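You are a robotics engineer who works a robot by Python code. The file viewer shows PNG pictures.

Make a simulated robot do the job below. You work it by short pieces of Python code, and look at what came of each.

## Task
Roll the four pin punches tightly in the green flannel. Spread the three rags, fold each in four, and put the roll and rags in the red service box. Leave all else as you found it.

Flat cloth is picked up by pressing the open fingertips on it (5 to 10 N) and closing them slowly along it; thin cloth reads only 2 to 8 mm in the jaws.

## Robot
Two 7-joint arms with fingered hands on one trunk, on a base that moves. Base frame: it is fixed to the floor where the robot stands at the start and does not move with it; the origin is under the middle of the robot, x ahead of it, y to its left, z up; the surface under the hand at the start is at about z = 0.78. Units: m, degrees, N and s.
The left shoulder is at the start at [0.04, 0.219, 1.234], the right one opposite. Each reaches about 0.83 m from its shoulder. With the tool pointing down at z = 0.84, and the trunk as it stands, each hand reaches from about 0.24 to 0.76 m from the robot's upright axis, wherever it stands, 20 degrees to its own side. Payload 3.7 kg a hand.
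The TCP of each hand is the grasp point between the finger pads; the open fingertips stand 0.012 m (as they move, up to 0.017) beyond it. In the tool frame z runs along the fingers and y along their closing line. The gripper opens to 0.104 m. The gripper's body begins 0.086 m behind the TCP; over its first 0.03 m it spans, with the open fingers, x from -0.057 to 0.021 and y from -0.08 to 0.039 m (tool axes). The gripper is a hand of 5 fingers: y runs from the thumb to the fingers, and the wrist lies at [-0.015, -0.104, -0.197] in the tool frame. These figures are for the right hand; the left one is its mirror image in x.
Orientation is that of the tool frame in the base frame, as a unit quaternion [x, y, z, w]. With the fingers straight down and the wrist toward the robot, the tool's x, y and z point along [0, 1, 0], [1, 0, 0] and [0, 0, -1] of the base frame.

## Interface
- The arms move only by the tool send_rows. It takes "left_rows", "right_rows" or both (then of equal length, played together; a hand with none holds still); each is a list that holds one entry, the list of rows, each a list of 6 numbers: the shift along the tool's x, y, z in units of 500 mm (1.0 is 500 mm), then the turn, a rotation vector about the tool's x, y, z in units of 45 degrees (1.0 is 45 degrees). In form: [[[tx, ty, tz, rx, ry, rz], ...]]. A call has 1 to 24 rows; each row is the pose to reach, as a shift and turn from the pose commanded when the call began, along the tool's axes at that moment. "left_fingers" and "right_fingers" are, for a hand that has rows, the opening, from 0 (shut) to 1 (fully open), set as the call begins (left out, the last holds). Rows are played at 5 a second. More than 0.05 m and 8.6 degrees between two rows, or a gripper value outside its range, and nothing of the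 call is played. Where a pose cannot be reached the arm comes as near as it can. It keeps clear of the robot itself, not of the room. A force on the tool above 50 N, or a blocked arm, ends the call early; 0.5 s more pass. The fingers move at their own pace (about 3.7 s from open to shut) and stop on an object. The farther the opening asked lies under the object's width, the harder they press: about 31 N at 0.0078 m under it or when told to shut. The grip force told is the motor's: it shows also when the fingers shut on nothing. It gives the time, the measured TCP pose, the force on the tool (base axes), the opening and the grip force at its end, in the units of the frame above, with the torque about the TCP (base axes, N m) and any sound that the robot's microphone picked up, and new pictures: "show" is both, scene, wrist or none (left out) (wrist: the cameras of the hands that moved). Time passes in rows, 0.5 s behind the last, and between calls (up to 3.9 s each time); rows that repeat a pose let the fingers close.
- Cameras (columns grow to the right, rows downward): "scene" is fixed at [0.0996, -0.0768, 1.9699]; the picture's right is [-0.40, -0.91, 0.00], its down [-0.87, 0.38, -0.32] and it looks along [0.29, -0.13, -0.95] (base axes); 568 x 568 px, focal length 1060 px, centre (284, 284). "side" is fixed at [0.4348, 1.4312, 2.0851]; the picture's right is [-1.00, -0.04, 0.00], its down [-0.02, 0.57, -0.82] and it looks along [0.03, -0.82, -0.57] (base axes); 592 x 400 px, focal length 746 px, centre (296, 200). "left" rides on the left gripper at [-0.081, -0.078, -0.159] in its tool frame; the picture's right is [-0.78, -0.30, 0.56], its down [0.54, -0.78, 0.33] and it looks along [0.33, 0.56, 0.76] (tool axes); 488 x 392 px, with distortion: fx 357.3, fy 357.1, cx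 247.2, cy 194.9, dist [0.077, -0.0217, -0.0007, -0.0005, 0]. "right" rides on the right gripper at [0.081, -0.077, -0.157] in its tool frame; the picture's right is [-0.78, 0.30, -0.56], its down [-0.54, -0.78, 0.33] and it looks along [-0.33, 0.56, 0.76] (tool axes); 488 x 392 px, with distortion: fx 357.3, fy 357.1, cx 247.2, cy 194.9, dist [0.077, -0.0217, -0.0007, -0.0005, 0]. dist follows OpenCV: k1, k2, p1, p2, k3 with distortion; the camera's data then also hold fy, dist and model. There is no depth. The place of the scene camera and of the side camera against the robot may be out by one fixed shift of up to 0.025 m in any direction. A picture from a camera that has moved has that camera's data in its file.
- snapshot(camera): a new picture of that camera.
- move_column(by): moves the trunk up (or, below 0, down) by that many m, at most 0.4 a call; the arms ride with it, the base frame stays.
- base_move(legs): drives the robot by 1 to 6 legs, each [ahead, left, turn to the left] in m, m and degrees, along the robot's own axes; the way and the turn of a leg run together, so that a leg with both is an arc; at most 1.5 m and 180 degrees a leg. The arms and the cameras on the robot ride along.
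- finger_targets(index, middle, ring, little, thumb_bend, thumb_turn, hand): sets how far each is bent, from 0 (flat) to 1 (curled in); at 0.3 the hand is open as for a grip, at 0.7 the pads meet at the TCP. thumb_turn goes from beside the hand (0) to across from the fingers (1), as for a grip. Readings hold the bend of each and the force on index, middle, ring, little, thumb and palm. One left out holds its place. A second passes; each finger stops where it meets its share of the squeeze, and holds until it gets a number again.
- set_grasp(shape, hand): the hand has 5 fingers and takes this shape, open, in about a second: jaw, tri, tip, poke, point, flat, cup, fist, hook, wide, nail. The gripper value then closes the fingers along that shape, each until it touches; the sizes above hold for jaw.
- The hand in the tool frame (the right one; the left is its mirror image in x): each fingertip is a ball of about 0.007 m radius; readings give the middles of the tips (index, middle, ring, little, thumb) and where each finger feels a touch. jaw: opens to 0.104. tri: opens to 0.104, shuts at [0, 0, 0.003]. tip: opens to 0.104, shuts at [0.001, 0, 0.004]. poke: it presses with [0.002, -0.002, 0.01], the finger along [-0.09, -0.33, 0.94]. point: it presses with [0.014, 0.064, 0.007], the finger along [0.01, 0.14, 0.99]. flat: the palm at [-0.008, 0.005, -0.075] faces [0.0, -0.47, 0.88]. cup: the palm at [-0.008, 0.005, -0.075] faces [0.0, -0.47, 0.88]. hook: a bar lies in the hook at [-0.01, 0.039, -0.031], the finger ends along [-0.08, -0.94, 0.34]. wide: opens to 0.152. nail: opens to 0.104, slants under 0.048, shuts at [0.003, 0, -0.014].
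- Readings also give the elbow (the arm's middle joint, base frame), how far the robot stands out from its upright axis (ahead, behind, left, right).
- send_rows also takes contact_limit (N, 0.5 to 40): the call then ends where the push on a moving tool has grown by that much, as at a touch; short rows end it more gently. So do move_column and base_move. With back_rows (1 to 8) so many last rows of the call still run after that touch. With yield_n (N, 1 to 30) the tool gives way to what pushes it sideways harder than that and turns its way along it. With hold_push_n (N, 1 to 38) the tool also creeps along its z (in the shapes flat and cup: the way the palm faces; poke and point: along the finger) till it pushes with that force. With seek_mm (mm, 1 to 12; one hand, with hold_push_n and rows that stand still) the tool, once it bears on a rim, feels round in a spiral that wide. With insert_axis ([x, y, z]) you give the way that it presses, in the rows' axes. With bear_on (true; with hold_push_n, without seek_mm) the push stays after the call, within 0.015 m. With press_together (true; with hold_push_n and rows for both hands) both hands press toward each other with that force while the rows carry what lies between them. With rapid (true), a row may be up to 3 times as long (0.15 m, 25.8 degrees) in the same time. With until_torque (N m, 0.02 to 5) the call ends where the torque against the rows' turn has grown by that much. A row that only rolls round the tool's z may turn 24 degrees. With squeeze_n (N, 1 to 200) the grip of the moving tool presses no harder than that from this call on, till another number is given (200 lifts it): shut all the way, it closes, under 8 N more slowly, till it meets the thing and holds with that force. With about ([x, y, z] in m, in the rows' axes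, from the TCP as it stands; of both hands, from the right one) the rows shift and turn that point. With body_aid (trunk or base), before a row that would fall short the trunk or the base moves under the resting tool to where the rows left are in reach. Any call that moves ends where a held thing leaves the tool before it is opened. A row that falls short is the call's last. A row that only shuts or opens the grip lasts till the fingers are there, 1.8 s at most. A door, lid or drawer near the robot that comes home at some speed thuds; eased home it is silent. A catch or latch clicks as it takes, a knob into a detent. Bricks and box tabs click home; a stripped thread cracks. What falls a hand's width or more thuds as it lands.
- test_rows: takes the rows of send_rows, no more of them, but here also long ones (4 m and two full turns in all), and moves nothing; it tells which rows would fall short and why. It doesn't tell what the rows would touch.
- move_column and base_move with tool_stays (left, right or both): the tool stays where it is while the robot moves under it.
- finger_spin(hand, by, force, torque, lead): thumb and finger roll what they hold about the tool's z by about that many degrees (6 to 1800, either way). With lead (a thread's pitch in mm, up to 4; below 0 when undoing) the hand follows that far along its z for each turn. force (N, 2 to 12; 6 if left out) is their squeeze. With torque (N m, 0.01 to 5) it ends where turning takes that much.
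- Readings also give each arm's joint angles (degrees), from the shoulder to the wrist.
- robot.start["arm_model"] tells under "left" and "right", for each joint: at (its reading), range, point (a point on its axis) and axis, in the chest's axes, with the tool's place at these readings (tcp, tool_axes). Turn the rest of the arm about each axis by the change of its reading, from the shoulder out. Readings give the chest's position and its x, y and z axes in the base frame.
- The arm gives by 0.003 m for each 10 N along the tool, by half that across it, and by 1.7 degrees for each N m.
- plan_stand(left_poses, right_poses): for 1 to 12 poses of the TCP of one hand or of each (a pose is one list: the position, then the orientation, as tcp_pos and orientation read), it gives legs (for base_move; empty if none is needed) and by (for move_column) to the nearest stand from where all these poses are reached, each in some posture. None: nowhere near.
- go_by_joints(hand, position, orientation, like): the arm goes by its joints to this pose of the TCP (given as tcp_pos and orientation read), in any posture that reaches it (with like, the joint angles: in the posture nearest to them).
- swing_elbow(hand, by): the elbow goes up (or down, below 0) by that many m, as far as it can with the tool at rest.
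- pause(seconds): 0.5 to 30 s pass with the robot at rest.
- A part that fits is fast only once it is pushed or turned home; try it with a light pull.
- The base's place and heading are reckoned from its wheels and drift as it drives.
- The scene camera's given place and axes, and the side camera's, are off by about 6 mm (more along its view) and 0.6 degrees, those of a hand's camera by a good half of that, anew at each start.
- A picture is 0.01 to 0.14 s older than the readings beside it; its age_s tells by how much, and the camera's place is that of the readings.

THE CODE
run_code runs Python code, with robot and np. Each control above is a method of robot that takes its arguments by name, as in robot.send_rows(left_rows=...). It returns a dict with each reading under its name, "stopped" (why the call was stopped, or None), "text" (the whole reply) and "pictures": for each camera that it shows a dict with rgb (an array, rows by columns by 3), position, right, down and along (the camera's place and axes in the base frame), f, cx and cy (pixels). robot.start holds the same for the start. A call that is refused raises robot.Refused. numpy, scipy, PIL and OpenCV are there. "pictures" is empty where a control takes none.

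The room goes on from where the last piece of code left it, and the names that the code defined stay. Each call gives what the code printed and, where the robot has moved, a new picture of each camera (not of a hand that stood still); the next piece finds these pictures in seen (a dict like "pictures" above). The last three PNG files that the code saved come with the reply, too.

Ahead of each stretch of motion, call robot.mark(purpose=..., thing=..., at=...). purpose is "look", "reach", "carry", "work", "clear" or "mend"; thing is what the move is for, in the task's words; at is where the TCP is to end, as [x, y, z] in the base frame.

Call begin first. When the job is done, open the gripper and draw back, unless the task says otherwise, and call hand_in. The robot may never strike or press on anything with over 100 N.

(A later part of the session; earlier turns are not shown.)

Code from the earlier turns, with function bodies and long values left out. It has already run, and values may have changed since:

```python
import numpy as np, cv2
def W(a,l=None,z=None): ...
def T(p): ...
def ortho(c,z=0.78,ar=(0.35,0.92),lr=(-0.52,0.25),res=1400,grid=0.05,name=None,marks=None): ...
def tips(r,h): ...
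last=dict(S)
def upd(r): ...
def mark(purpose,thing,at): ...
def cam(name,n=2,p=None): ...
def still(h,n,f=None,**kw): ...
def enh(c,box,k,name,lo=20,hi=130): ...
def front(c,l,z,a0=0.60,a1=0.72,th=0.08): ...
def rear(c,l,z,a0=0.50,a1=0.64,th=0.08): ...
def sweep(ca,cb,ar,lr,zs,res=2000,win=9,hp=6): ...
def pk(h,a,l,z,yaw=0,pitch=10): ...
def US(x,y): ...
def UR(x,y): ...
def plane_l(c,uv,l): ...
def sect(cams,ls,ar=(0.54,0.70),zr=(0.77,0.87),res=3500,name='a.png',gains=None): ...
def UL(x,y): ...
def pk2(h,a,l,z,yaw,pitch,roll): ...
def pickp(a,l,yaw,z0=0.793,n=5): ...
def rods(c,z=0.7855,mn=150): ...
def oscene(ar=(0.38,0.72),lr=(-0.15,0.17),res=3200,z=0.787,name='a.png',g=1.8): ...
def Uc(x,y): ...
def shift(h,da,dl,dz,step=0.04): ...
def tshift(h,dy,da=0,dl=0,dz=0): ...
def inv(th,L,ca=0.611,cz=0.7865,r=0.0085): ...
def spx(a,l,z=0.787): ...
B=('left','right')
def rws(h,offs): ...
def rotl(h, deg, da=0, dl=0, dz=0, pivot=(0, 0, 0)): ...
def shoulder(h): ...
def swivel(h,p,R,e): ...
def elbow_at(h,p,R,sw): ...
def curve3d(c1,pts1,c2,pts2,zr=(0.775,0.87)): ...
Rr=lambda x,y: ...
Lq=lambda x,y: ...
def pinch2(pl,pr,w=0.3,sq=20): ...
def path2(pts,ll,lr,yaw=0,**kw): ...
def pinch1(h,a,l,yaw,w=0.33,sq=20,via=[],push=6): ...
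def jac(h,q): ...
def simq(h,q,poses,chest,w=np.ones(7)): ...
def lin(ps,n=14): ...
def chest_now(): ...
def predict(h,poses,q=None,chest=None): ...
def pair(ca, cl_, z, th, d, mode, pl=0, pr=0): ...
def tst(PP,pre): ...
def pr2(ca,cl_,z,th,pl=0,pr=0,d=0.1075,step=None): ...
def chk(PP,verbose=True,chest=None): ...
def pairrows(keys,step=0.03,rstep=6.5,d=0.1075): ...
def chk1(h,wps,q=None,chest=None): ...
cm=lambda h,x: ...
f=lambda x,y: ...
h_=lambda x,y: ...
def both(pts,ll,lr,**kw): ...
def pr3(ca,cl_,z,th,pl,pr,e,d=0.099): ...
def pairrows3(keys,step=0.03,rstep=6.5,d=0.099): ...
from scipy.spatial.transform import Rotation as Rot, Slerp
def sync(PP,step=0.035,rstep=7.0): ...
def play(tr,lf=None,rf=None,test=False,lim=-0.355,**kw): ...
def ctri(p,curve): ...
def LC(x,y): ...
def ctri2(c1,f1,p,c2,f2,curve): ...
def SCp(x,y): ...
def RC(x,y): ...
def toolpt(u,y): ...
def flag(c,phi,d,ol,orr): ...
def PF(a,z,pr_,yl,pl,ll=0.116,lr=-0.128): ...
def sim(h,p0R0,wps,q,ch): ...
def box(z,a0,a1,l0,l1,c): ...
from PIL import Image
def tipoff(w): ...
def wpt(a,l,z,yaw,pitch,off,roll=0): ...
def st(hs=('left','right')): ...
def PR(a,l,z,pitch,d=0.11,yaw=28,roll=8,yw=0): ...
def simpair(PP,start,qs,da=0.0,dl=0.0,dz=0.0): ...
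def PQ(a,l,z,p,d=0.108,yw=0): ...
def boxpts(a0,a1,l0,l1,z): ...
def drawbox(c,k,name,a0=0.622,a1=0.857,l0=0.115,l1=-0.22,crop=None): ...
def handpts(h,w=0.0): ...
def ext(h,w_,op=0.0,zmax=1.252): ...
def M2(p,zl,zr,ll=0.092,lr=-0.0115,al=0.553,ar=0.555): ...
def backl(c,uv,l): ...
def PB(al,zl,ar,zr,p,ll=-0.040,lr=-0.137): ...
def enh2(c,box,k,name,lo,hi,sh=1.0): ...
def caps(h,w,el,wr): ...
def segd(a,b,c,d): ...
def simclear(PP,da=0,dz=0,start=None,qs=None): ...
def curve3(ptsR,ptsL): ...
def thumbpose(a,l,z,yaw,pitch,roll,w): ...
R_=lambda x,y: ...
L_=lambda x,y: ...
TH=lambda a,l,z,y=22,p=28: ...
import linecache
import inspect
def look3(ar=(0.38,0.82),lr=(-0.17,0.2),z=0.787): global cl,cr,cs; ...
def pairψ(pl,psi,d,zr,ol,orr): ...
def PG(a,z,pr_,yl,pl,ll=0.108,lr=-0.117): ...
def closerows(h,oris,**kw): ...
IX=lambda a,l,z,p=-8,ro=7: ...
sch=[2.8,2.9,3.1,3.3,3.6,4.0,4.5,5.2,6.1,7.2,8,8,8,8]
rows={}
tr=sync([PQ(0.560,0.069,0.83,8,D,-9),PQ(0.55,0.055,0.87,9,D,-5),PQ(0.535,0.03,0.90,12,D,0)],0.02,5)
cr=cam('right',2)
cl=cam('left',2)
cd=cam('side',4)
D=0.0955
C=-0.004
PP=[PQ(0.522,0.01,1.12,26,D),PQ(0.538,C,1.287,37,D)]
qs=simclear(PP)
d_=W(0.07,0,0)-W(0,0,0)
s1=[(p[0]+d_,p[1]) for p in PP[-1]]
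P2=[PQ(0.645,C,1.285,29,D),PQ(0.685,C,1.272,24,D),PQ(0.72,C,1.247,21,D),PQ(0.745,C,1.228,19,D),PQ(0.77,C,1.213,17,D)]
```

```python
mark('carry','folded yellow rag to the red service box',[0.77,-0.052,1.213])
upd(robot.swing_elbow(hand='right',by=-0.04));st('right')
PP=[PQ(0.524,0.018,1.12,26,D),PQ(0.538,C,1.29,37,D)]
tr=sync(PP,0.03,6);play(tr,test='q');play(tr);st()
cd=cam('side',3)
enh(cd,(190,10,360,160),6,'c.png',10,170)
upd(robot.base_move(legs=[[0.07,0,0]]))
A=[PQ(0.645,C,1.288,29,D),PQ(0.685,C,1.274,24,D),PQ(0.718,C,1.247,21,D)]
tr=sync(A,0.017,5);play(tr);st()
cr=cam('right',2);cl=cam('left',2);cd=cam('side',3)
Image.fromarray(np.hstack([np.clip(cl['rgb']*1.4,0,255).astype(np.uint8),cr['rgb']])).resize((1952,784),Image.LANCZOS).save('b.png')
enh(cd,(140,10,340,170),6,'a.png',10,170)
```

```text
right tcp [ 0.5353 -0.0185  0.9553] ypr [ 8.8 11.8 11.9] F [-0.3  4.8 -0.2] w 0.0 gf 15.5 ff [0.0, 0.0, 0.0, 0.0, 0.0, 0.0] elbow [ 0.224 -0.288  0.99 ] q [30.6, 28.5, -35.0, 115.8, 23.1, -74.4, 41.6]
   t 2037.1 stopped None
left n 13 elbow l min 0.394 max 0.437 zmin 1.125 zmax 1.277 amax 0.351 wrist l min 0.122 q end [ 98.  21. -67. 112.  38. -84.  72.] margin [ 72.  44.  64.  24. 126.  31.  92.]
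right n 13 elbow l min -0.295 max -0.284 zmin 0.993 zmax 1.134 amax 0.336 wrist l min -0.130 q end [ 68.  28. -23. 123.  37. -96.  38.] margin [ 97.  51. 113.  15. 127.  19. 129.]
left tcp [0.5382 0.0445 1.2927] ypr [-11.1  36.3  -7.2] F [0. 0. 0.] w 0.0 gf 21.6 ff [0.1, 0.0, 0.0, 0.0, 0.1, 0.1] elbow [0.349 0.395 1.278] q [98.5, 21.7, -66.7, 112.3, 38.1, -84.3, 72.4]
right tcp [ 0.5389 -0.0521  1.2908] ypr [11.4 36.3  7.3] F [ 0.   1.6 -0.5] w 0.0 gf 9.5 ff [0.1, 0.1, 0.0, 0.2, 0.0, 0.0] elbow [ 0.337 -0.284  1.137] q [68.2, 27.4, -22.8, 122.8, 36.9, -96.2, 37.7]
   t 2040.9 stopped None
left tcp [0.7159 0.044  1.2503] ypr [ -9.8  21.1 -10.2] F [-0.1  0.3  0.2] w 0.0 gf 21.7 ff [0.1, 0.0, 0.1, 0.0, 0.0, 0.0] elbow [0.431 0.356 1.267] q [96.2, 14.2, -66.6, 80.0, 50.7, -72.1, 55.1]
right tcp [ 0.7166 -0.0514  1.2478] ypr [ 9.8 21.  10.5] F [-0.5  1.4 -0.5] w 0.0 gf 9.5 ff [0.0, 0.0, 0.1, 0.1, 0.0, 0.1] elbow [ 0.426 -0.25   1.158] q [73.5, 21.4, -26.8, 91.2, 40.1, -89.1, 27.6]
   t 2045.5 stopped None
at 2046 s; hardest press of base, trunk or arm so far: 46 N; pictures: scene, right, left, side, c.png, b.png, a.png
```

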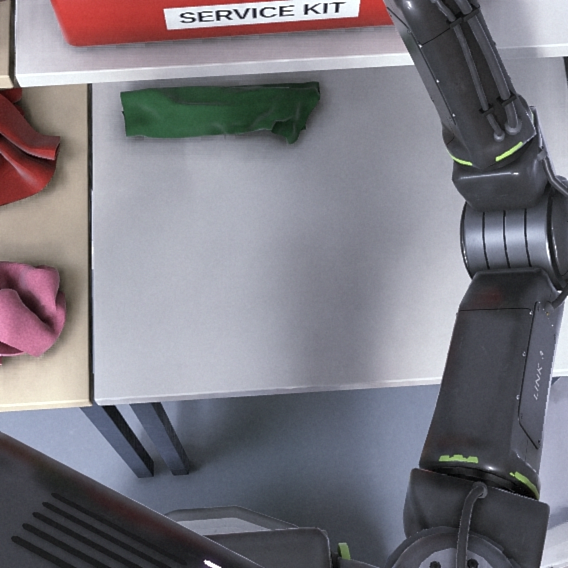

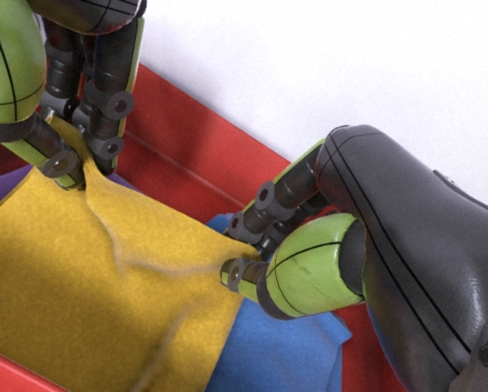

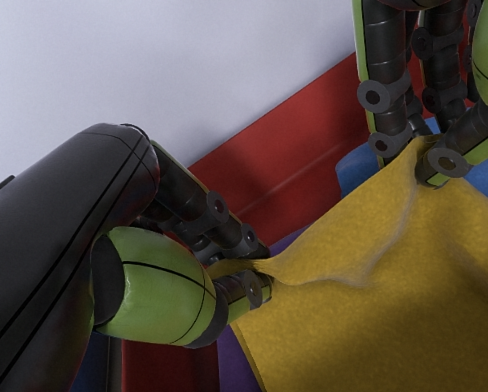

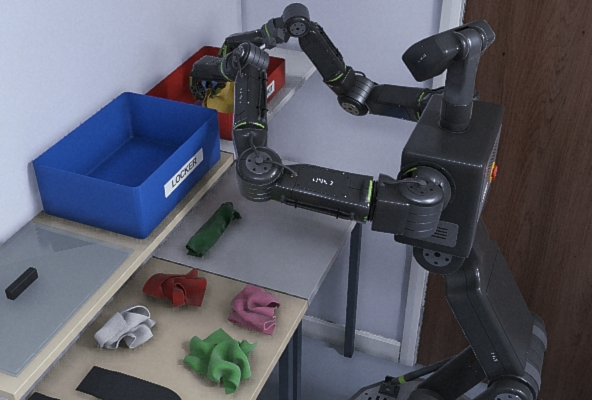

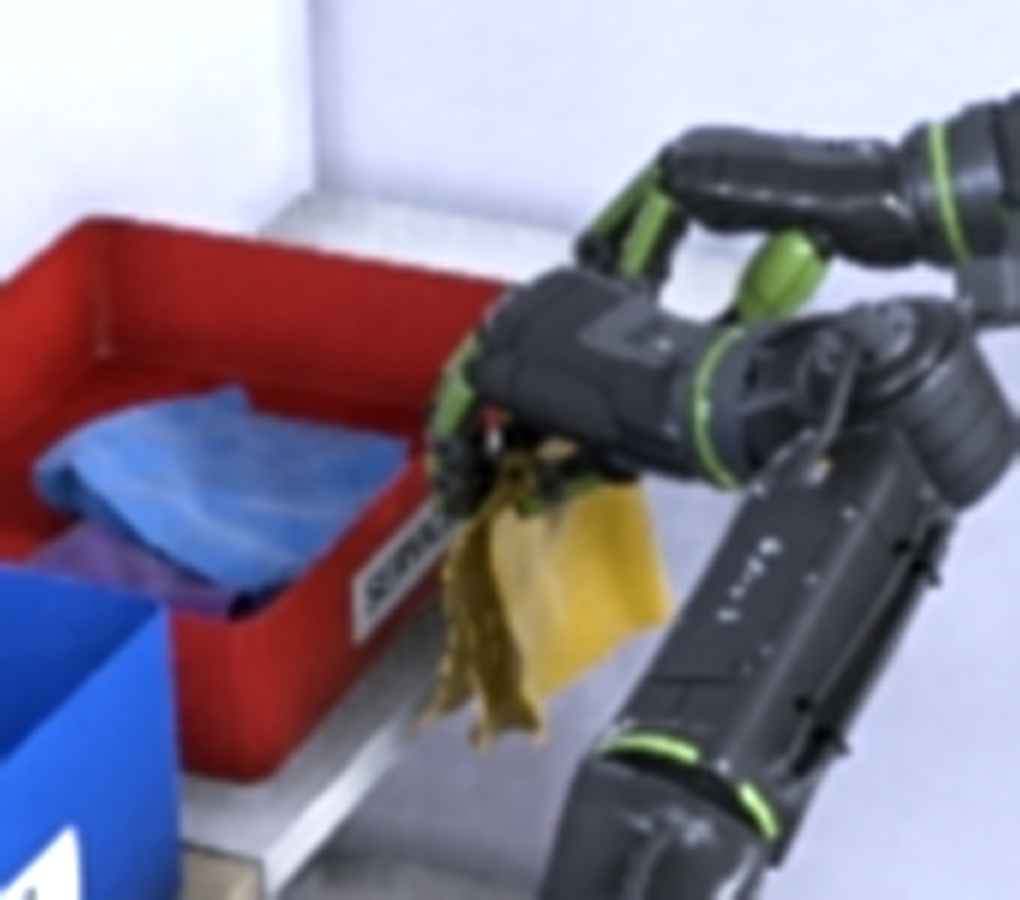

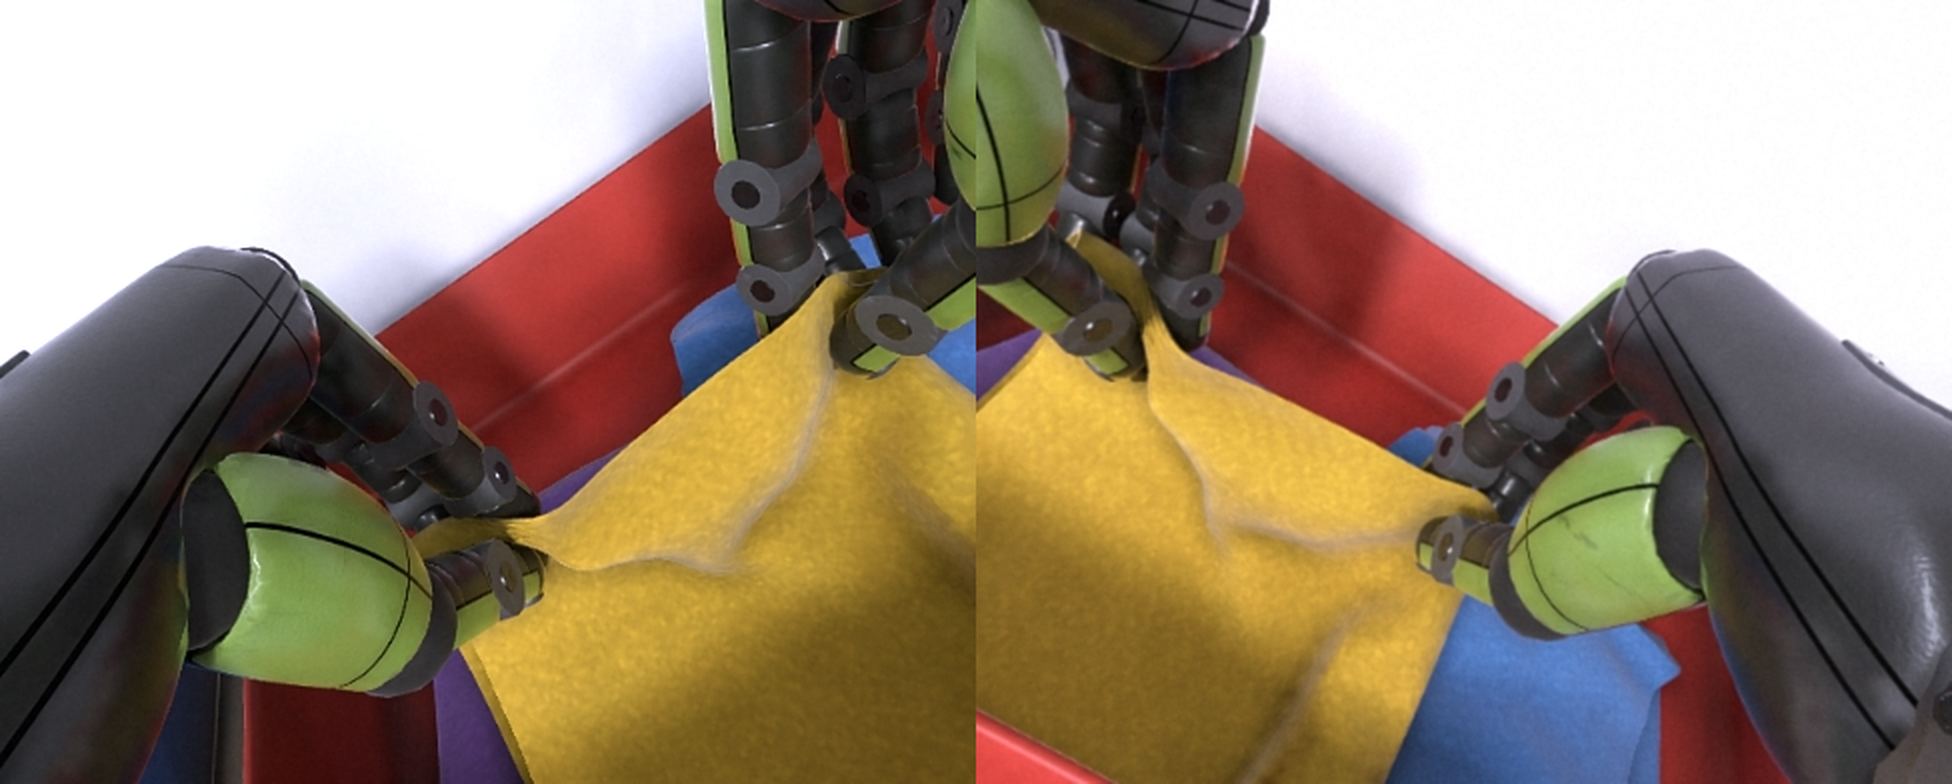

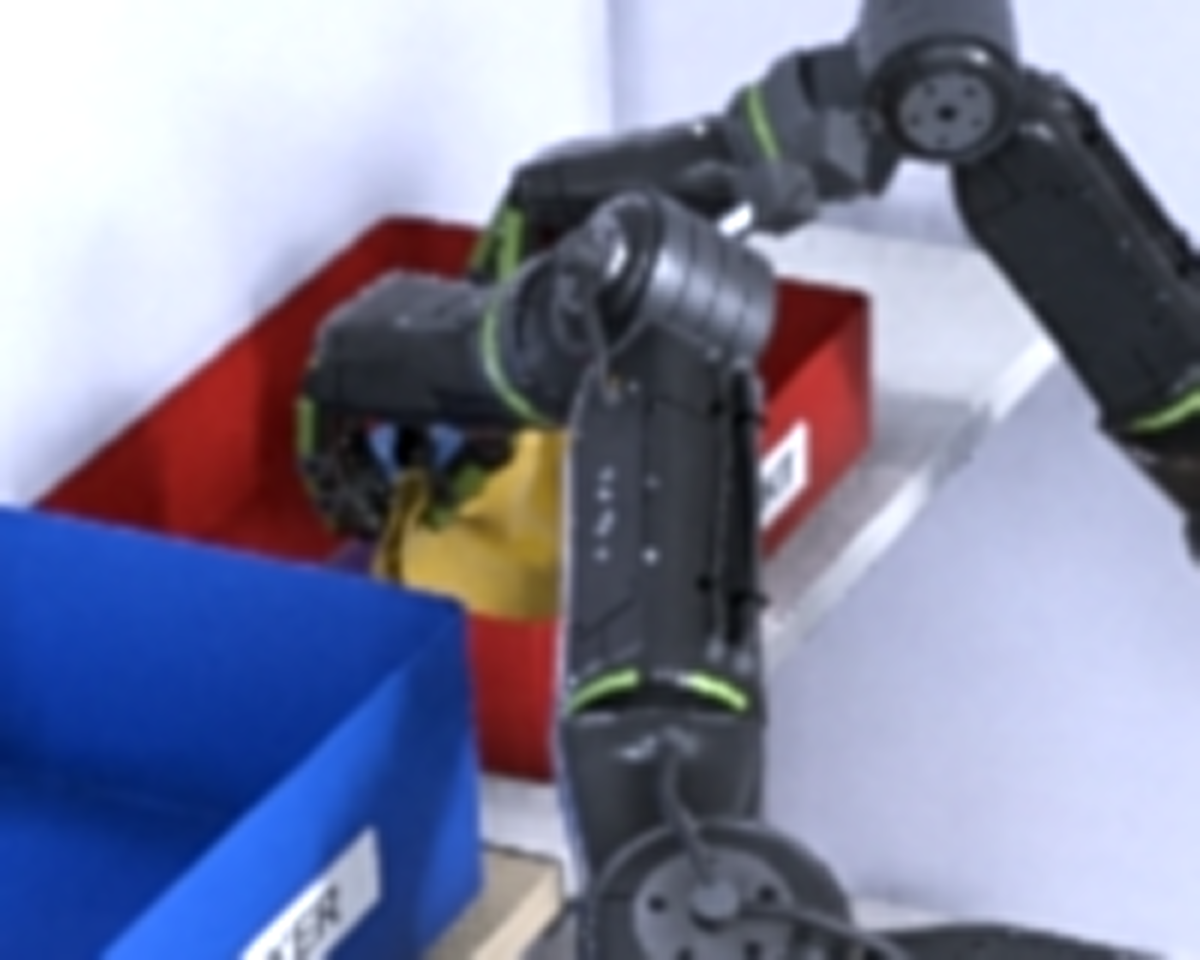

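```python
def PZ(a,zl,zr,p,d=D,c=C):
    q=PQ(a,c,0,p,d);return ((W(a,c+d/2,zl),q[0][1]),(W(a,c-d/2,zr),q[1][1]))
tr=sync([PZ(0.742,1.229,1.228,18),PZ(0.757,1.210,1.212,14)],step=0.011,rstep=4)
play(tr,test='q')
r=play(tr,contact_limit=4)
st()
cr=cam('right',3);cl=cam('left',3);cd=cam('side',4)
Image.fromarray(np.hstack([np.clip(cl['rgb']*1.3,0,255).astype(np.uint8),cr['rgb']])).resize((1952,784),Image.LANCZOS).save('b.png')
enh2(cd,(170,30,290,130),9,'a.png',10,190,0.6)
```

```text
left n 7 elbow l min 0.323 max 0.353 zmin 1.257 zmax 1.265 amax 0.440 wrist l min 0.121 q end [ 94.   8. -67.  62.  56. -68.  45.] margin [ 74.  31.  80.  60. 108.  44. 118.]
right n 7 elbow l min -0.248 max -0.230 zmin 1.157 zmax 1.167 amax 0.436 wrist l min -0.130 q end [ 76.  18. -28.  75.  41. -85.  22.] margin [ 94.  41. 119.  55. 123.  27. 145.]
left tcp [0.757  0.0432 1.2102] ypr [ -9.1  13.7 -12.3] F [-0.4 -0.3  0.7] w 0.0 gf 22.4 ff [0.0, 0.0, 0.0, 0.0, 0.0, 0.0] elbow [0.438 0.325 1.256] q [94.1, 8.5, -65.8, 63.2, 55.9, -68.3, 45.8]
right tcp [ 0.7567 -0.0523  1.2122] ypr [ 9.  13.6 11.7] F [-0.4  1.4 -0.3] w 0.0 gf 9.9 ff [0.0, 0.1, 0.0, 0.0, 0.1, 0.0] elbow [ 0.434 -0.231  1.168] q [75.9, 17.9, -28.3, 75.8, 41.1, -86.1, 22.9]
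   t 2048.5 stopped None
at 2048 s; hardest press of base, trunk or arm so far: 46 N; pictures: scene, right, left, side, b.png, a.png
```

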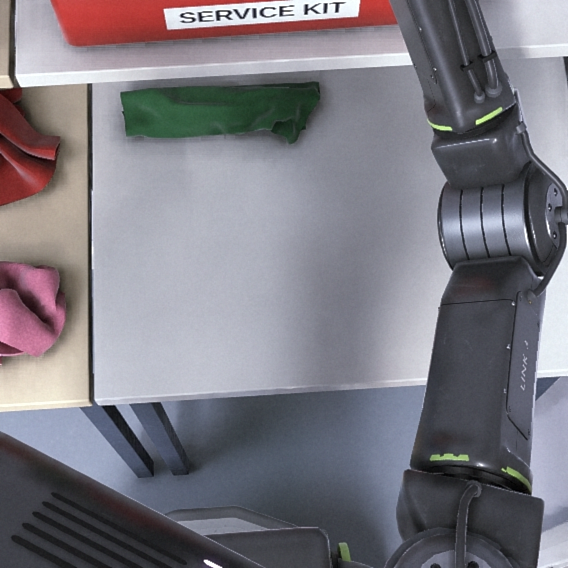

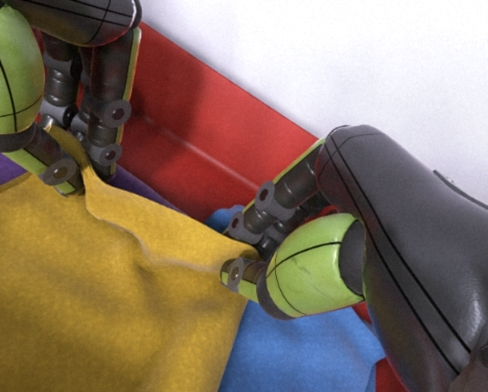

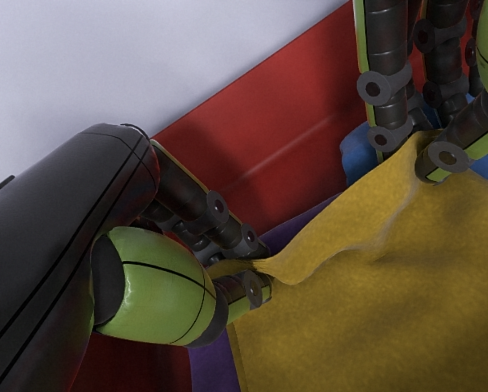

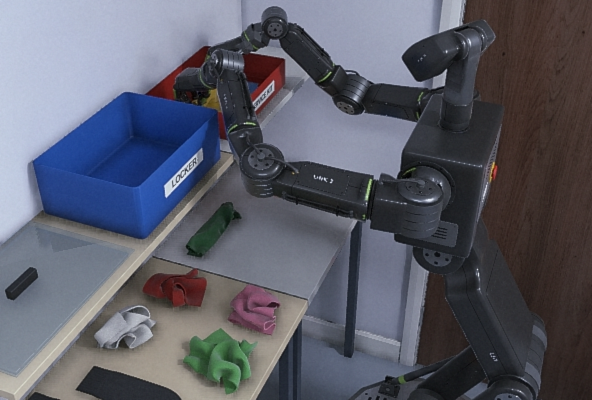

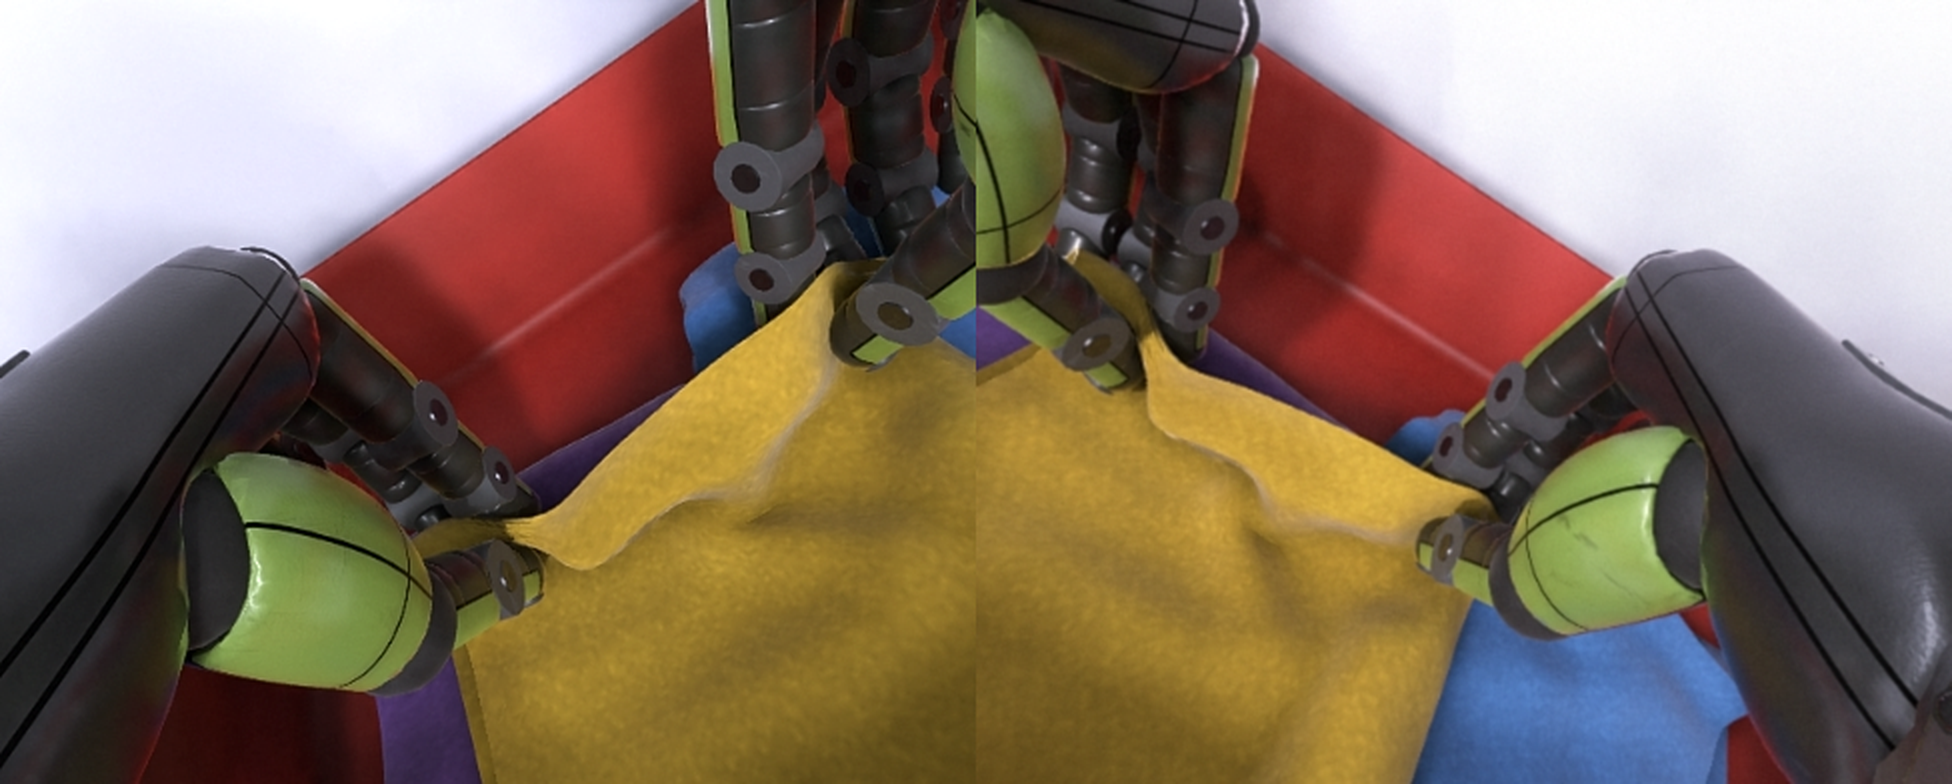

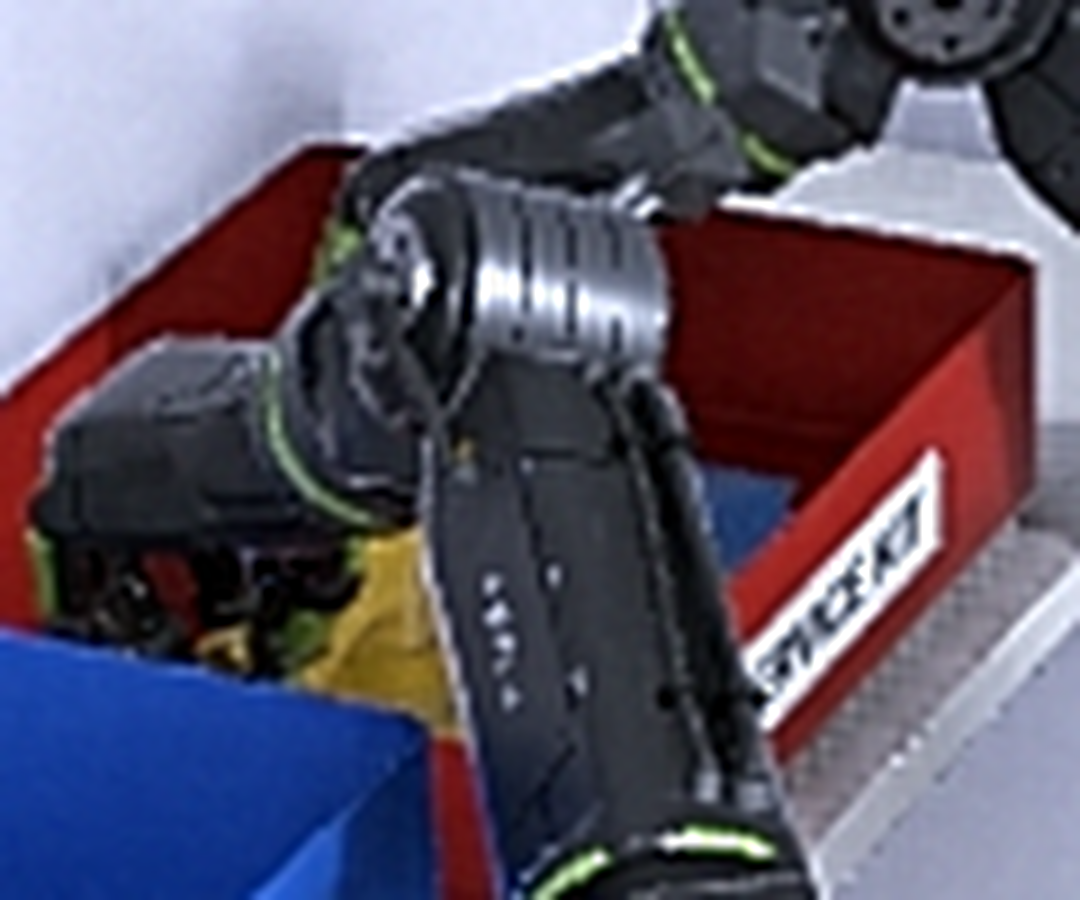

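```python
for pp in (PZ(0.76,1.204,1.207,4),PZ(0.787,1.205,1.208,6)): print(ext('right',pp[1],0.28,1.30),'||',ext('left',pp[0],0.28,1.26))
tr=sync([PZ(0.759,1.203,1.207,3)],step=0.005,rstep=2.5);play(tr,test='q')
play(tr,contact_limit=4);st()
cr=cam('right',2);cl=cam('left',2);im0=np.hstack([np.clip(cl['rgb']*1.3,0,255).astype(np.uint8),cr['rgb']])
mark('clear','yellow rag',[0.70,-0.06,1.305])
tr=sync([PZ(0.785,1.204,1.208,5)],step=0.005);print(len(tr['left']))
play(tr,0.26,0.26,contact_limit=4);st()
cr=cam('right',3);cl=cam('left',3);cd=cam('side',4)
Image.fromarray(np.vstack([im0,np.hstack([np.clip(cl['rgb']*1.3,0,255).astype(np.uint8),cr['rgb']])])).resize((1660,1332),Image.LANCZOS).save('b.png')
```

```text
a 0.700..0.817 l -0.136..-0.031 zmin 1.194 | all amax 0.817 || a 0.703..0.817 l 0.023..0.106 zmin 1.191 | all amax 0.817
a 0.724..0.842 l -0.136..-0.031 zmin 1.195 | all amax 0.842 || a 0.729..0.842 l 0.023..0.106 zmin 1.192 | all amax 0.842
left n 6 elbow l min 0.285 max 0.320 zmin 1.257 zmax 1.273 amax 0.441 wrist l min 0.122 q end [ 97.   1. -64.  45.  65. -73.  36.] margin [ 73.  24.  81.  43.  99.  42. 128.]
right n 6 elbow l min -0.228 max -0.210 zmin 1.171 zmax 1.201 amax 0.445 wrist l min -0.130 q end [ 82.  14. -29.  61.  44. -91.  20.] margin [ 88.  37. 118.  59. 120.  24. 150.]
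left tcp [0.7591 0.0428 1.205 ] ypr [ -9.1   2.8 -13. ] F [-0.1 -0.8  3.7] w 0.0 gf 22.2 ff [0.0, 0.1, 0.0, 0.0, 0.0, 0.0] elbow [0.437 0.284 1.276] q [97.5, 1.1, -63.3, 45.2, 64.2, -73.9, 35.8]
right tcp [ 0.7591 -0.0513  1.2069] ypr [ 9.1  3.1 13.7] F [-0.3  1.2  0. ] w 0.0 gf 9.9 ff [0.0, 0.0, 0.0, 0.0, 0.0, 0.0] elbow [ 0.444 -0.21   1.201] q [82.2, 14.2, -28.7, 61.7, 44.4, -91.2, 20.3]
   t 2050.8 stopped None
7
left tcp [0.7858 0.0446 1.2025] ypr [ -9.    4.8 -13.5] F [-0.4  0.3  0.6] w 0.0252 gf 0.1 ff [0.1, 0.1, 0.0, 0.1, 0.0, 0.1] elbow [0.434 0.267 1.287] q [99.7, -1.9, -67.7, 34.9, 69.2, -67.3, 30.3]
right tcp [ 0.7853 -0.0511  1.2081] ypr [ 8.9  4.7 13.1] F [-0.4  0.8  0. ] w 0.0265 gf 0.1 ff [0.0, 0.0, 0.1, 0.1, 0.0, 0.0] elbow [ 0.446 -0.198  1.216] q [85.0, 12.1, -29.4, 53.3, 43.1, -86.0, 16.5]
   t 2053.1 stopped None
at 2053 s; hardest press of base, trunk or arm so far: 46 N; pictures: scene, right, left, side, b.png
```

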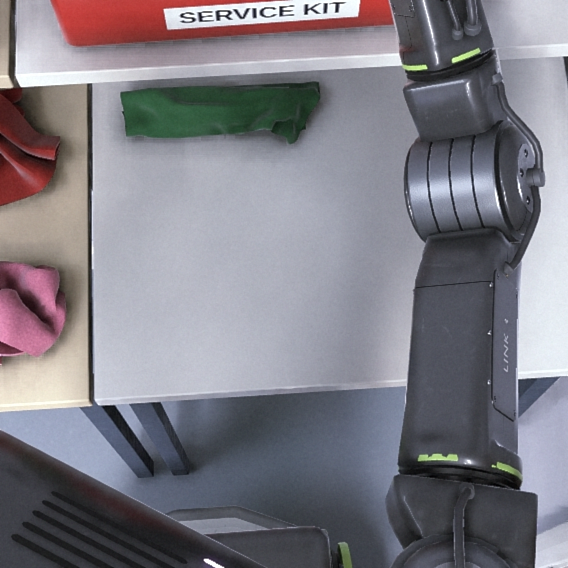

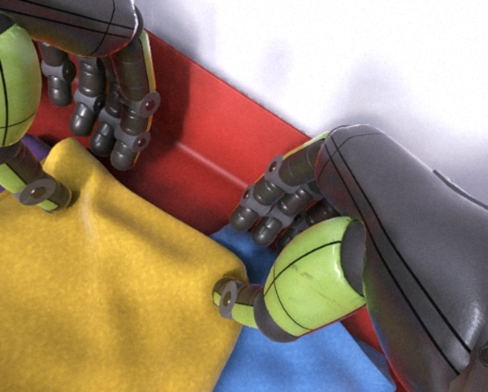

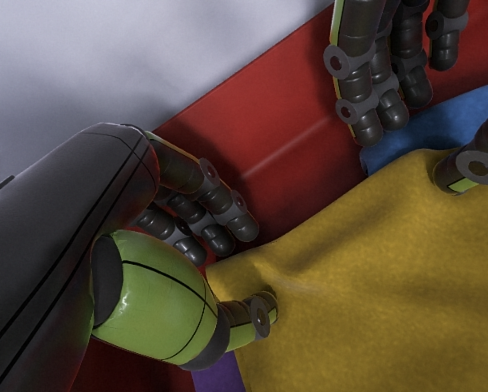

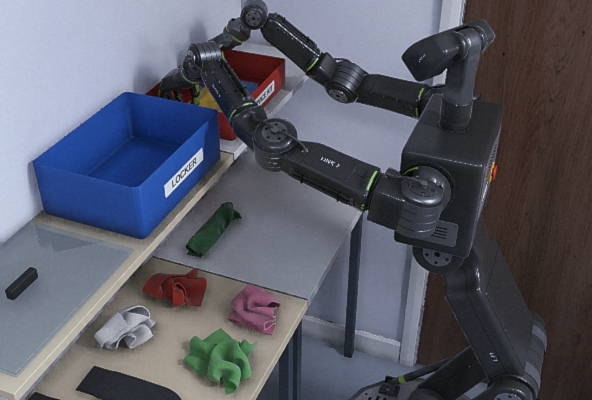

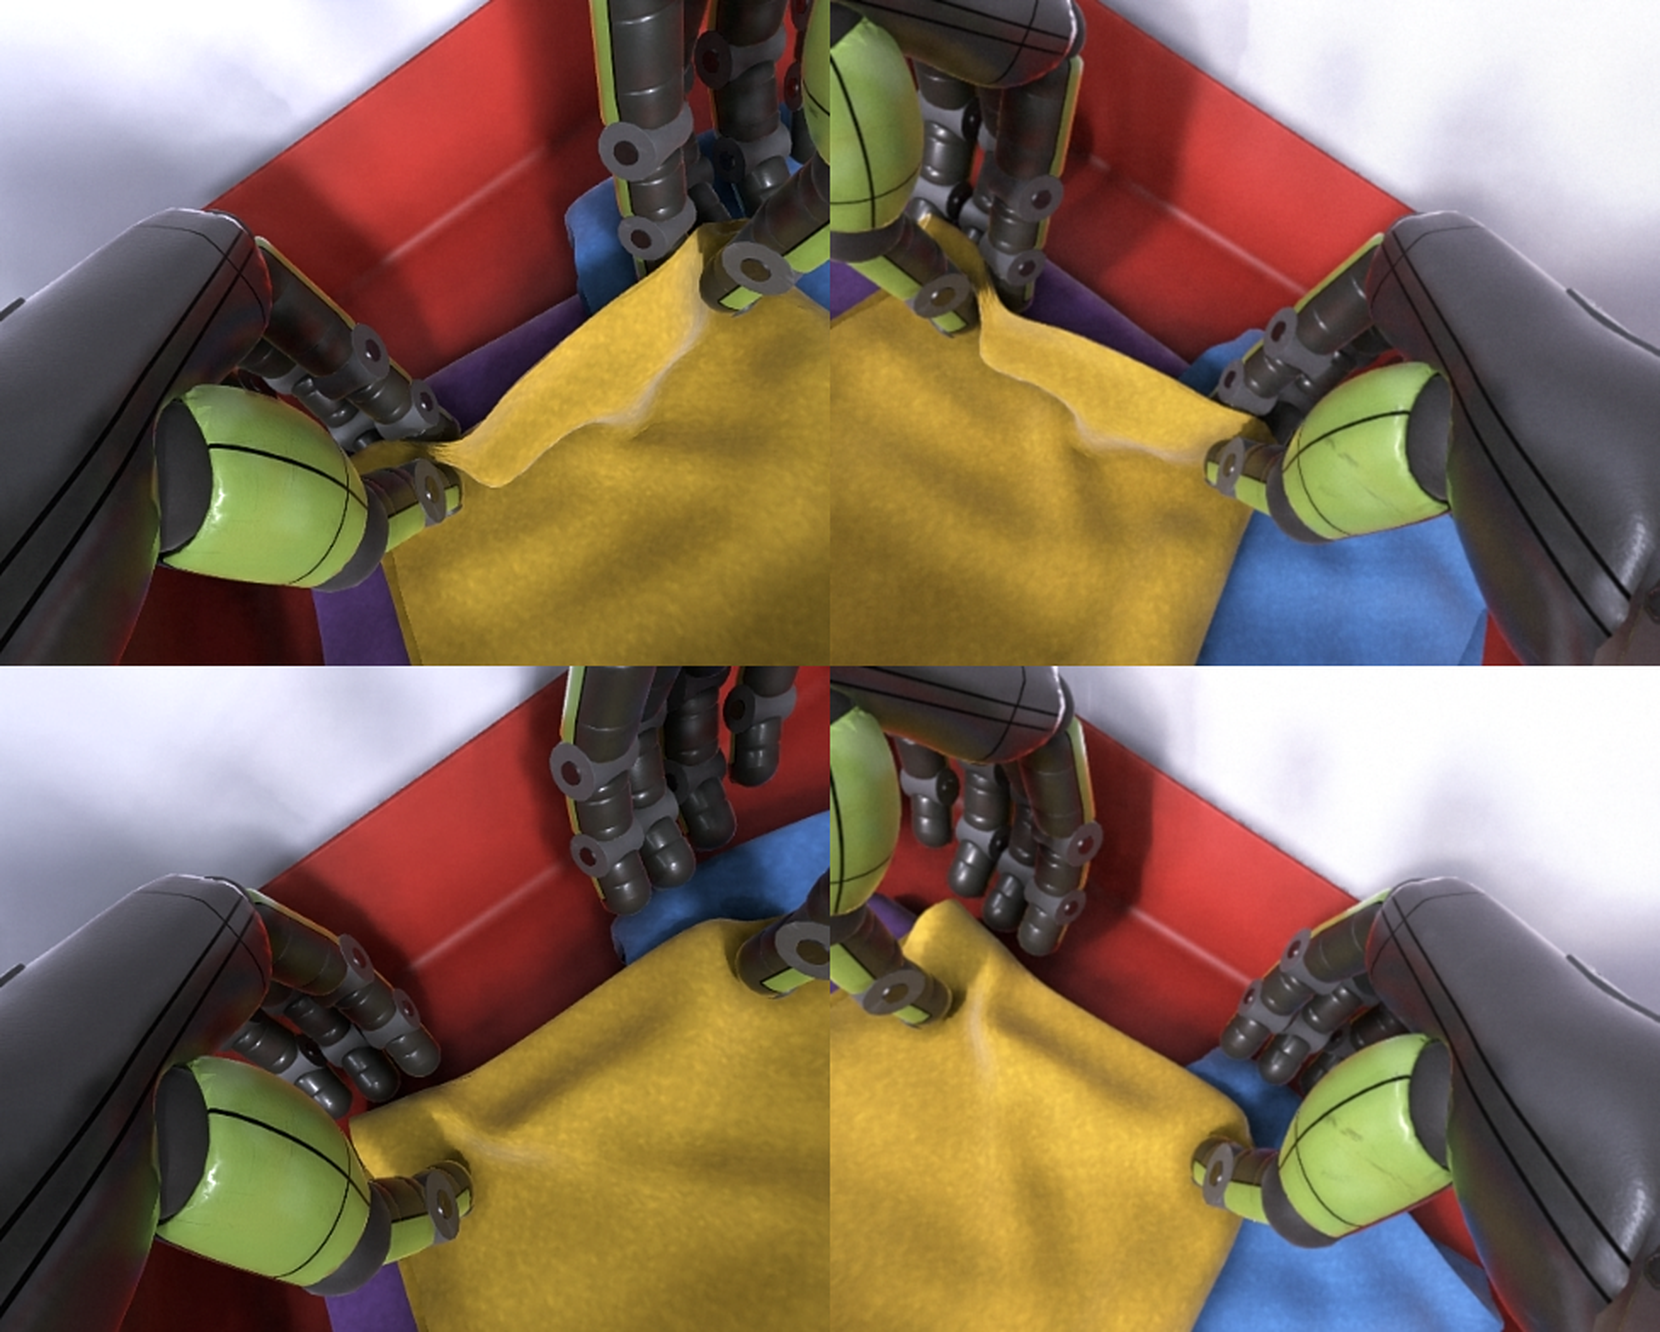

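```python
tr=sync([PZ(0.784,1.232,1.236,9,0.097),PZ(0.765,1.275,1.275,14,0.10,-0.01),PQ(0.695,-0.025,1.31,14,0.11)],step=0.022)
play(tr,test='q');play(tr);st()
cr=cam('right',4);cl=cam('left',4);cd=cam('side',4)
ortho(cr,1.19,(0.60,0.86),(-0.22,0.12),3000,0.02,'a.png')
ortho(cl,1.19,(0.60,0.86),(-0.22,0.12),3000,0.02,'b.png')
enh2(cd,(170,30,290,130),9,'c.png',10,190,0.6)
```

```text
left n 9 elbow l min 0.267 max 0.325 zmin 1.289 zmax 1.328 amax 0.436 wrist l min 0.108 q end [108.   8. -68.  67.  65. -78.  51.] margin [ 62.  21.  78.  33.  95.  37. 121.]
right n 9 elbow l min -0.248 max -0.199 zmin 1.217 zmax 1.220 amax 0.448 wrist l min -0.158 q end [  85.   21.  -24.   81.   47. -100.   25.] margin [ 84.  35. 118.  52. 117.  15. 147.]
left tcp [0.6936 0.0302 1.3124] ypr [ -9.3  13.8 -11.6] F [-0.2  0.2  0.4] w 0.0252 gf 0.0 ff [0.1, 0.1, 0.0, 0.0, 0.0, 0.0] elbow [0.422 0.327 1.328] q [107.4, 9.0, -67.3, 68.2, 64.9, -78.2, 51.4]
right tcp [ 0.6941 -0.0811  1.3096] ypr [ 9.2 14.  11.8] F [-0.3  0.8 -0.3] w 0.0265 gf 0.0 ff [0.0, 0.0, 0.0, 0.0, 0.1, 0.0] elbow [ 0.435 -0.248  1.218] q [85.0, 20.8, -23.8, 82.1, 46.1, -101.0, 25.4]
   t 2056.0 stopped None
at 2056 s; hardest press of base, trunk or arm so far: 46 N; pictures: scene, right, left, side, a.png, b.png, c.png
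```

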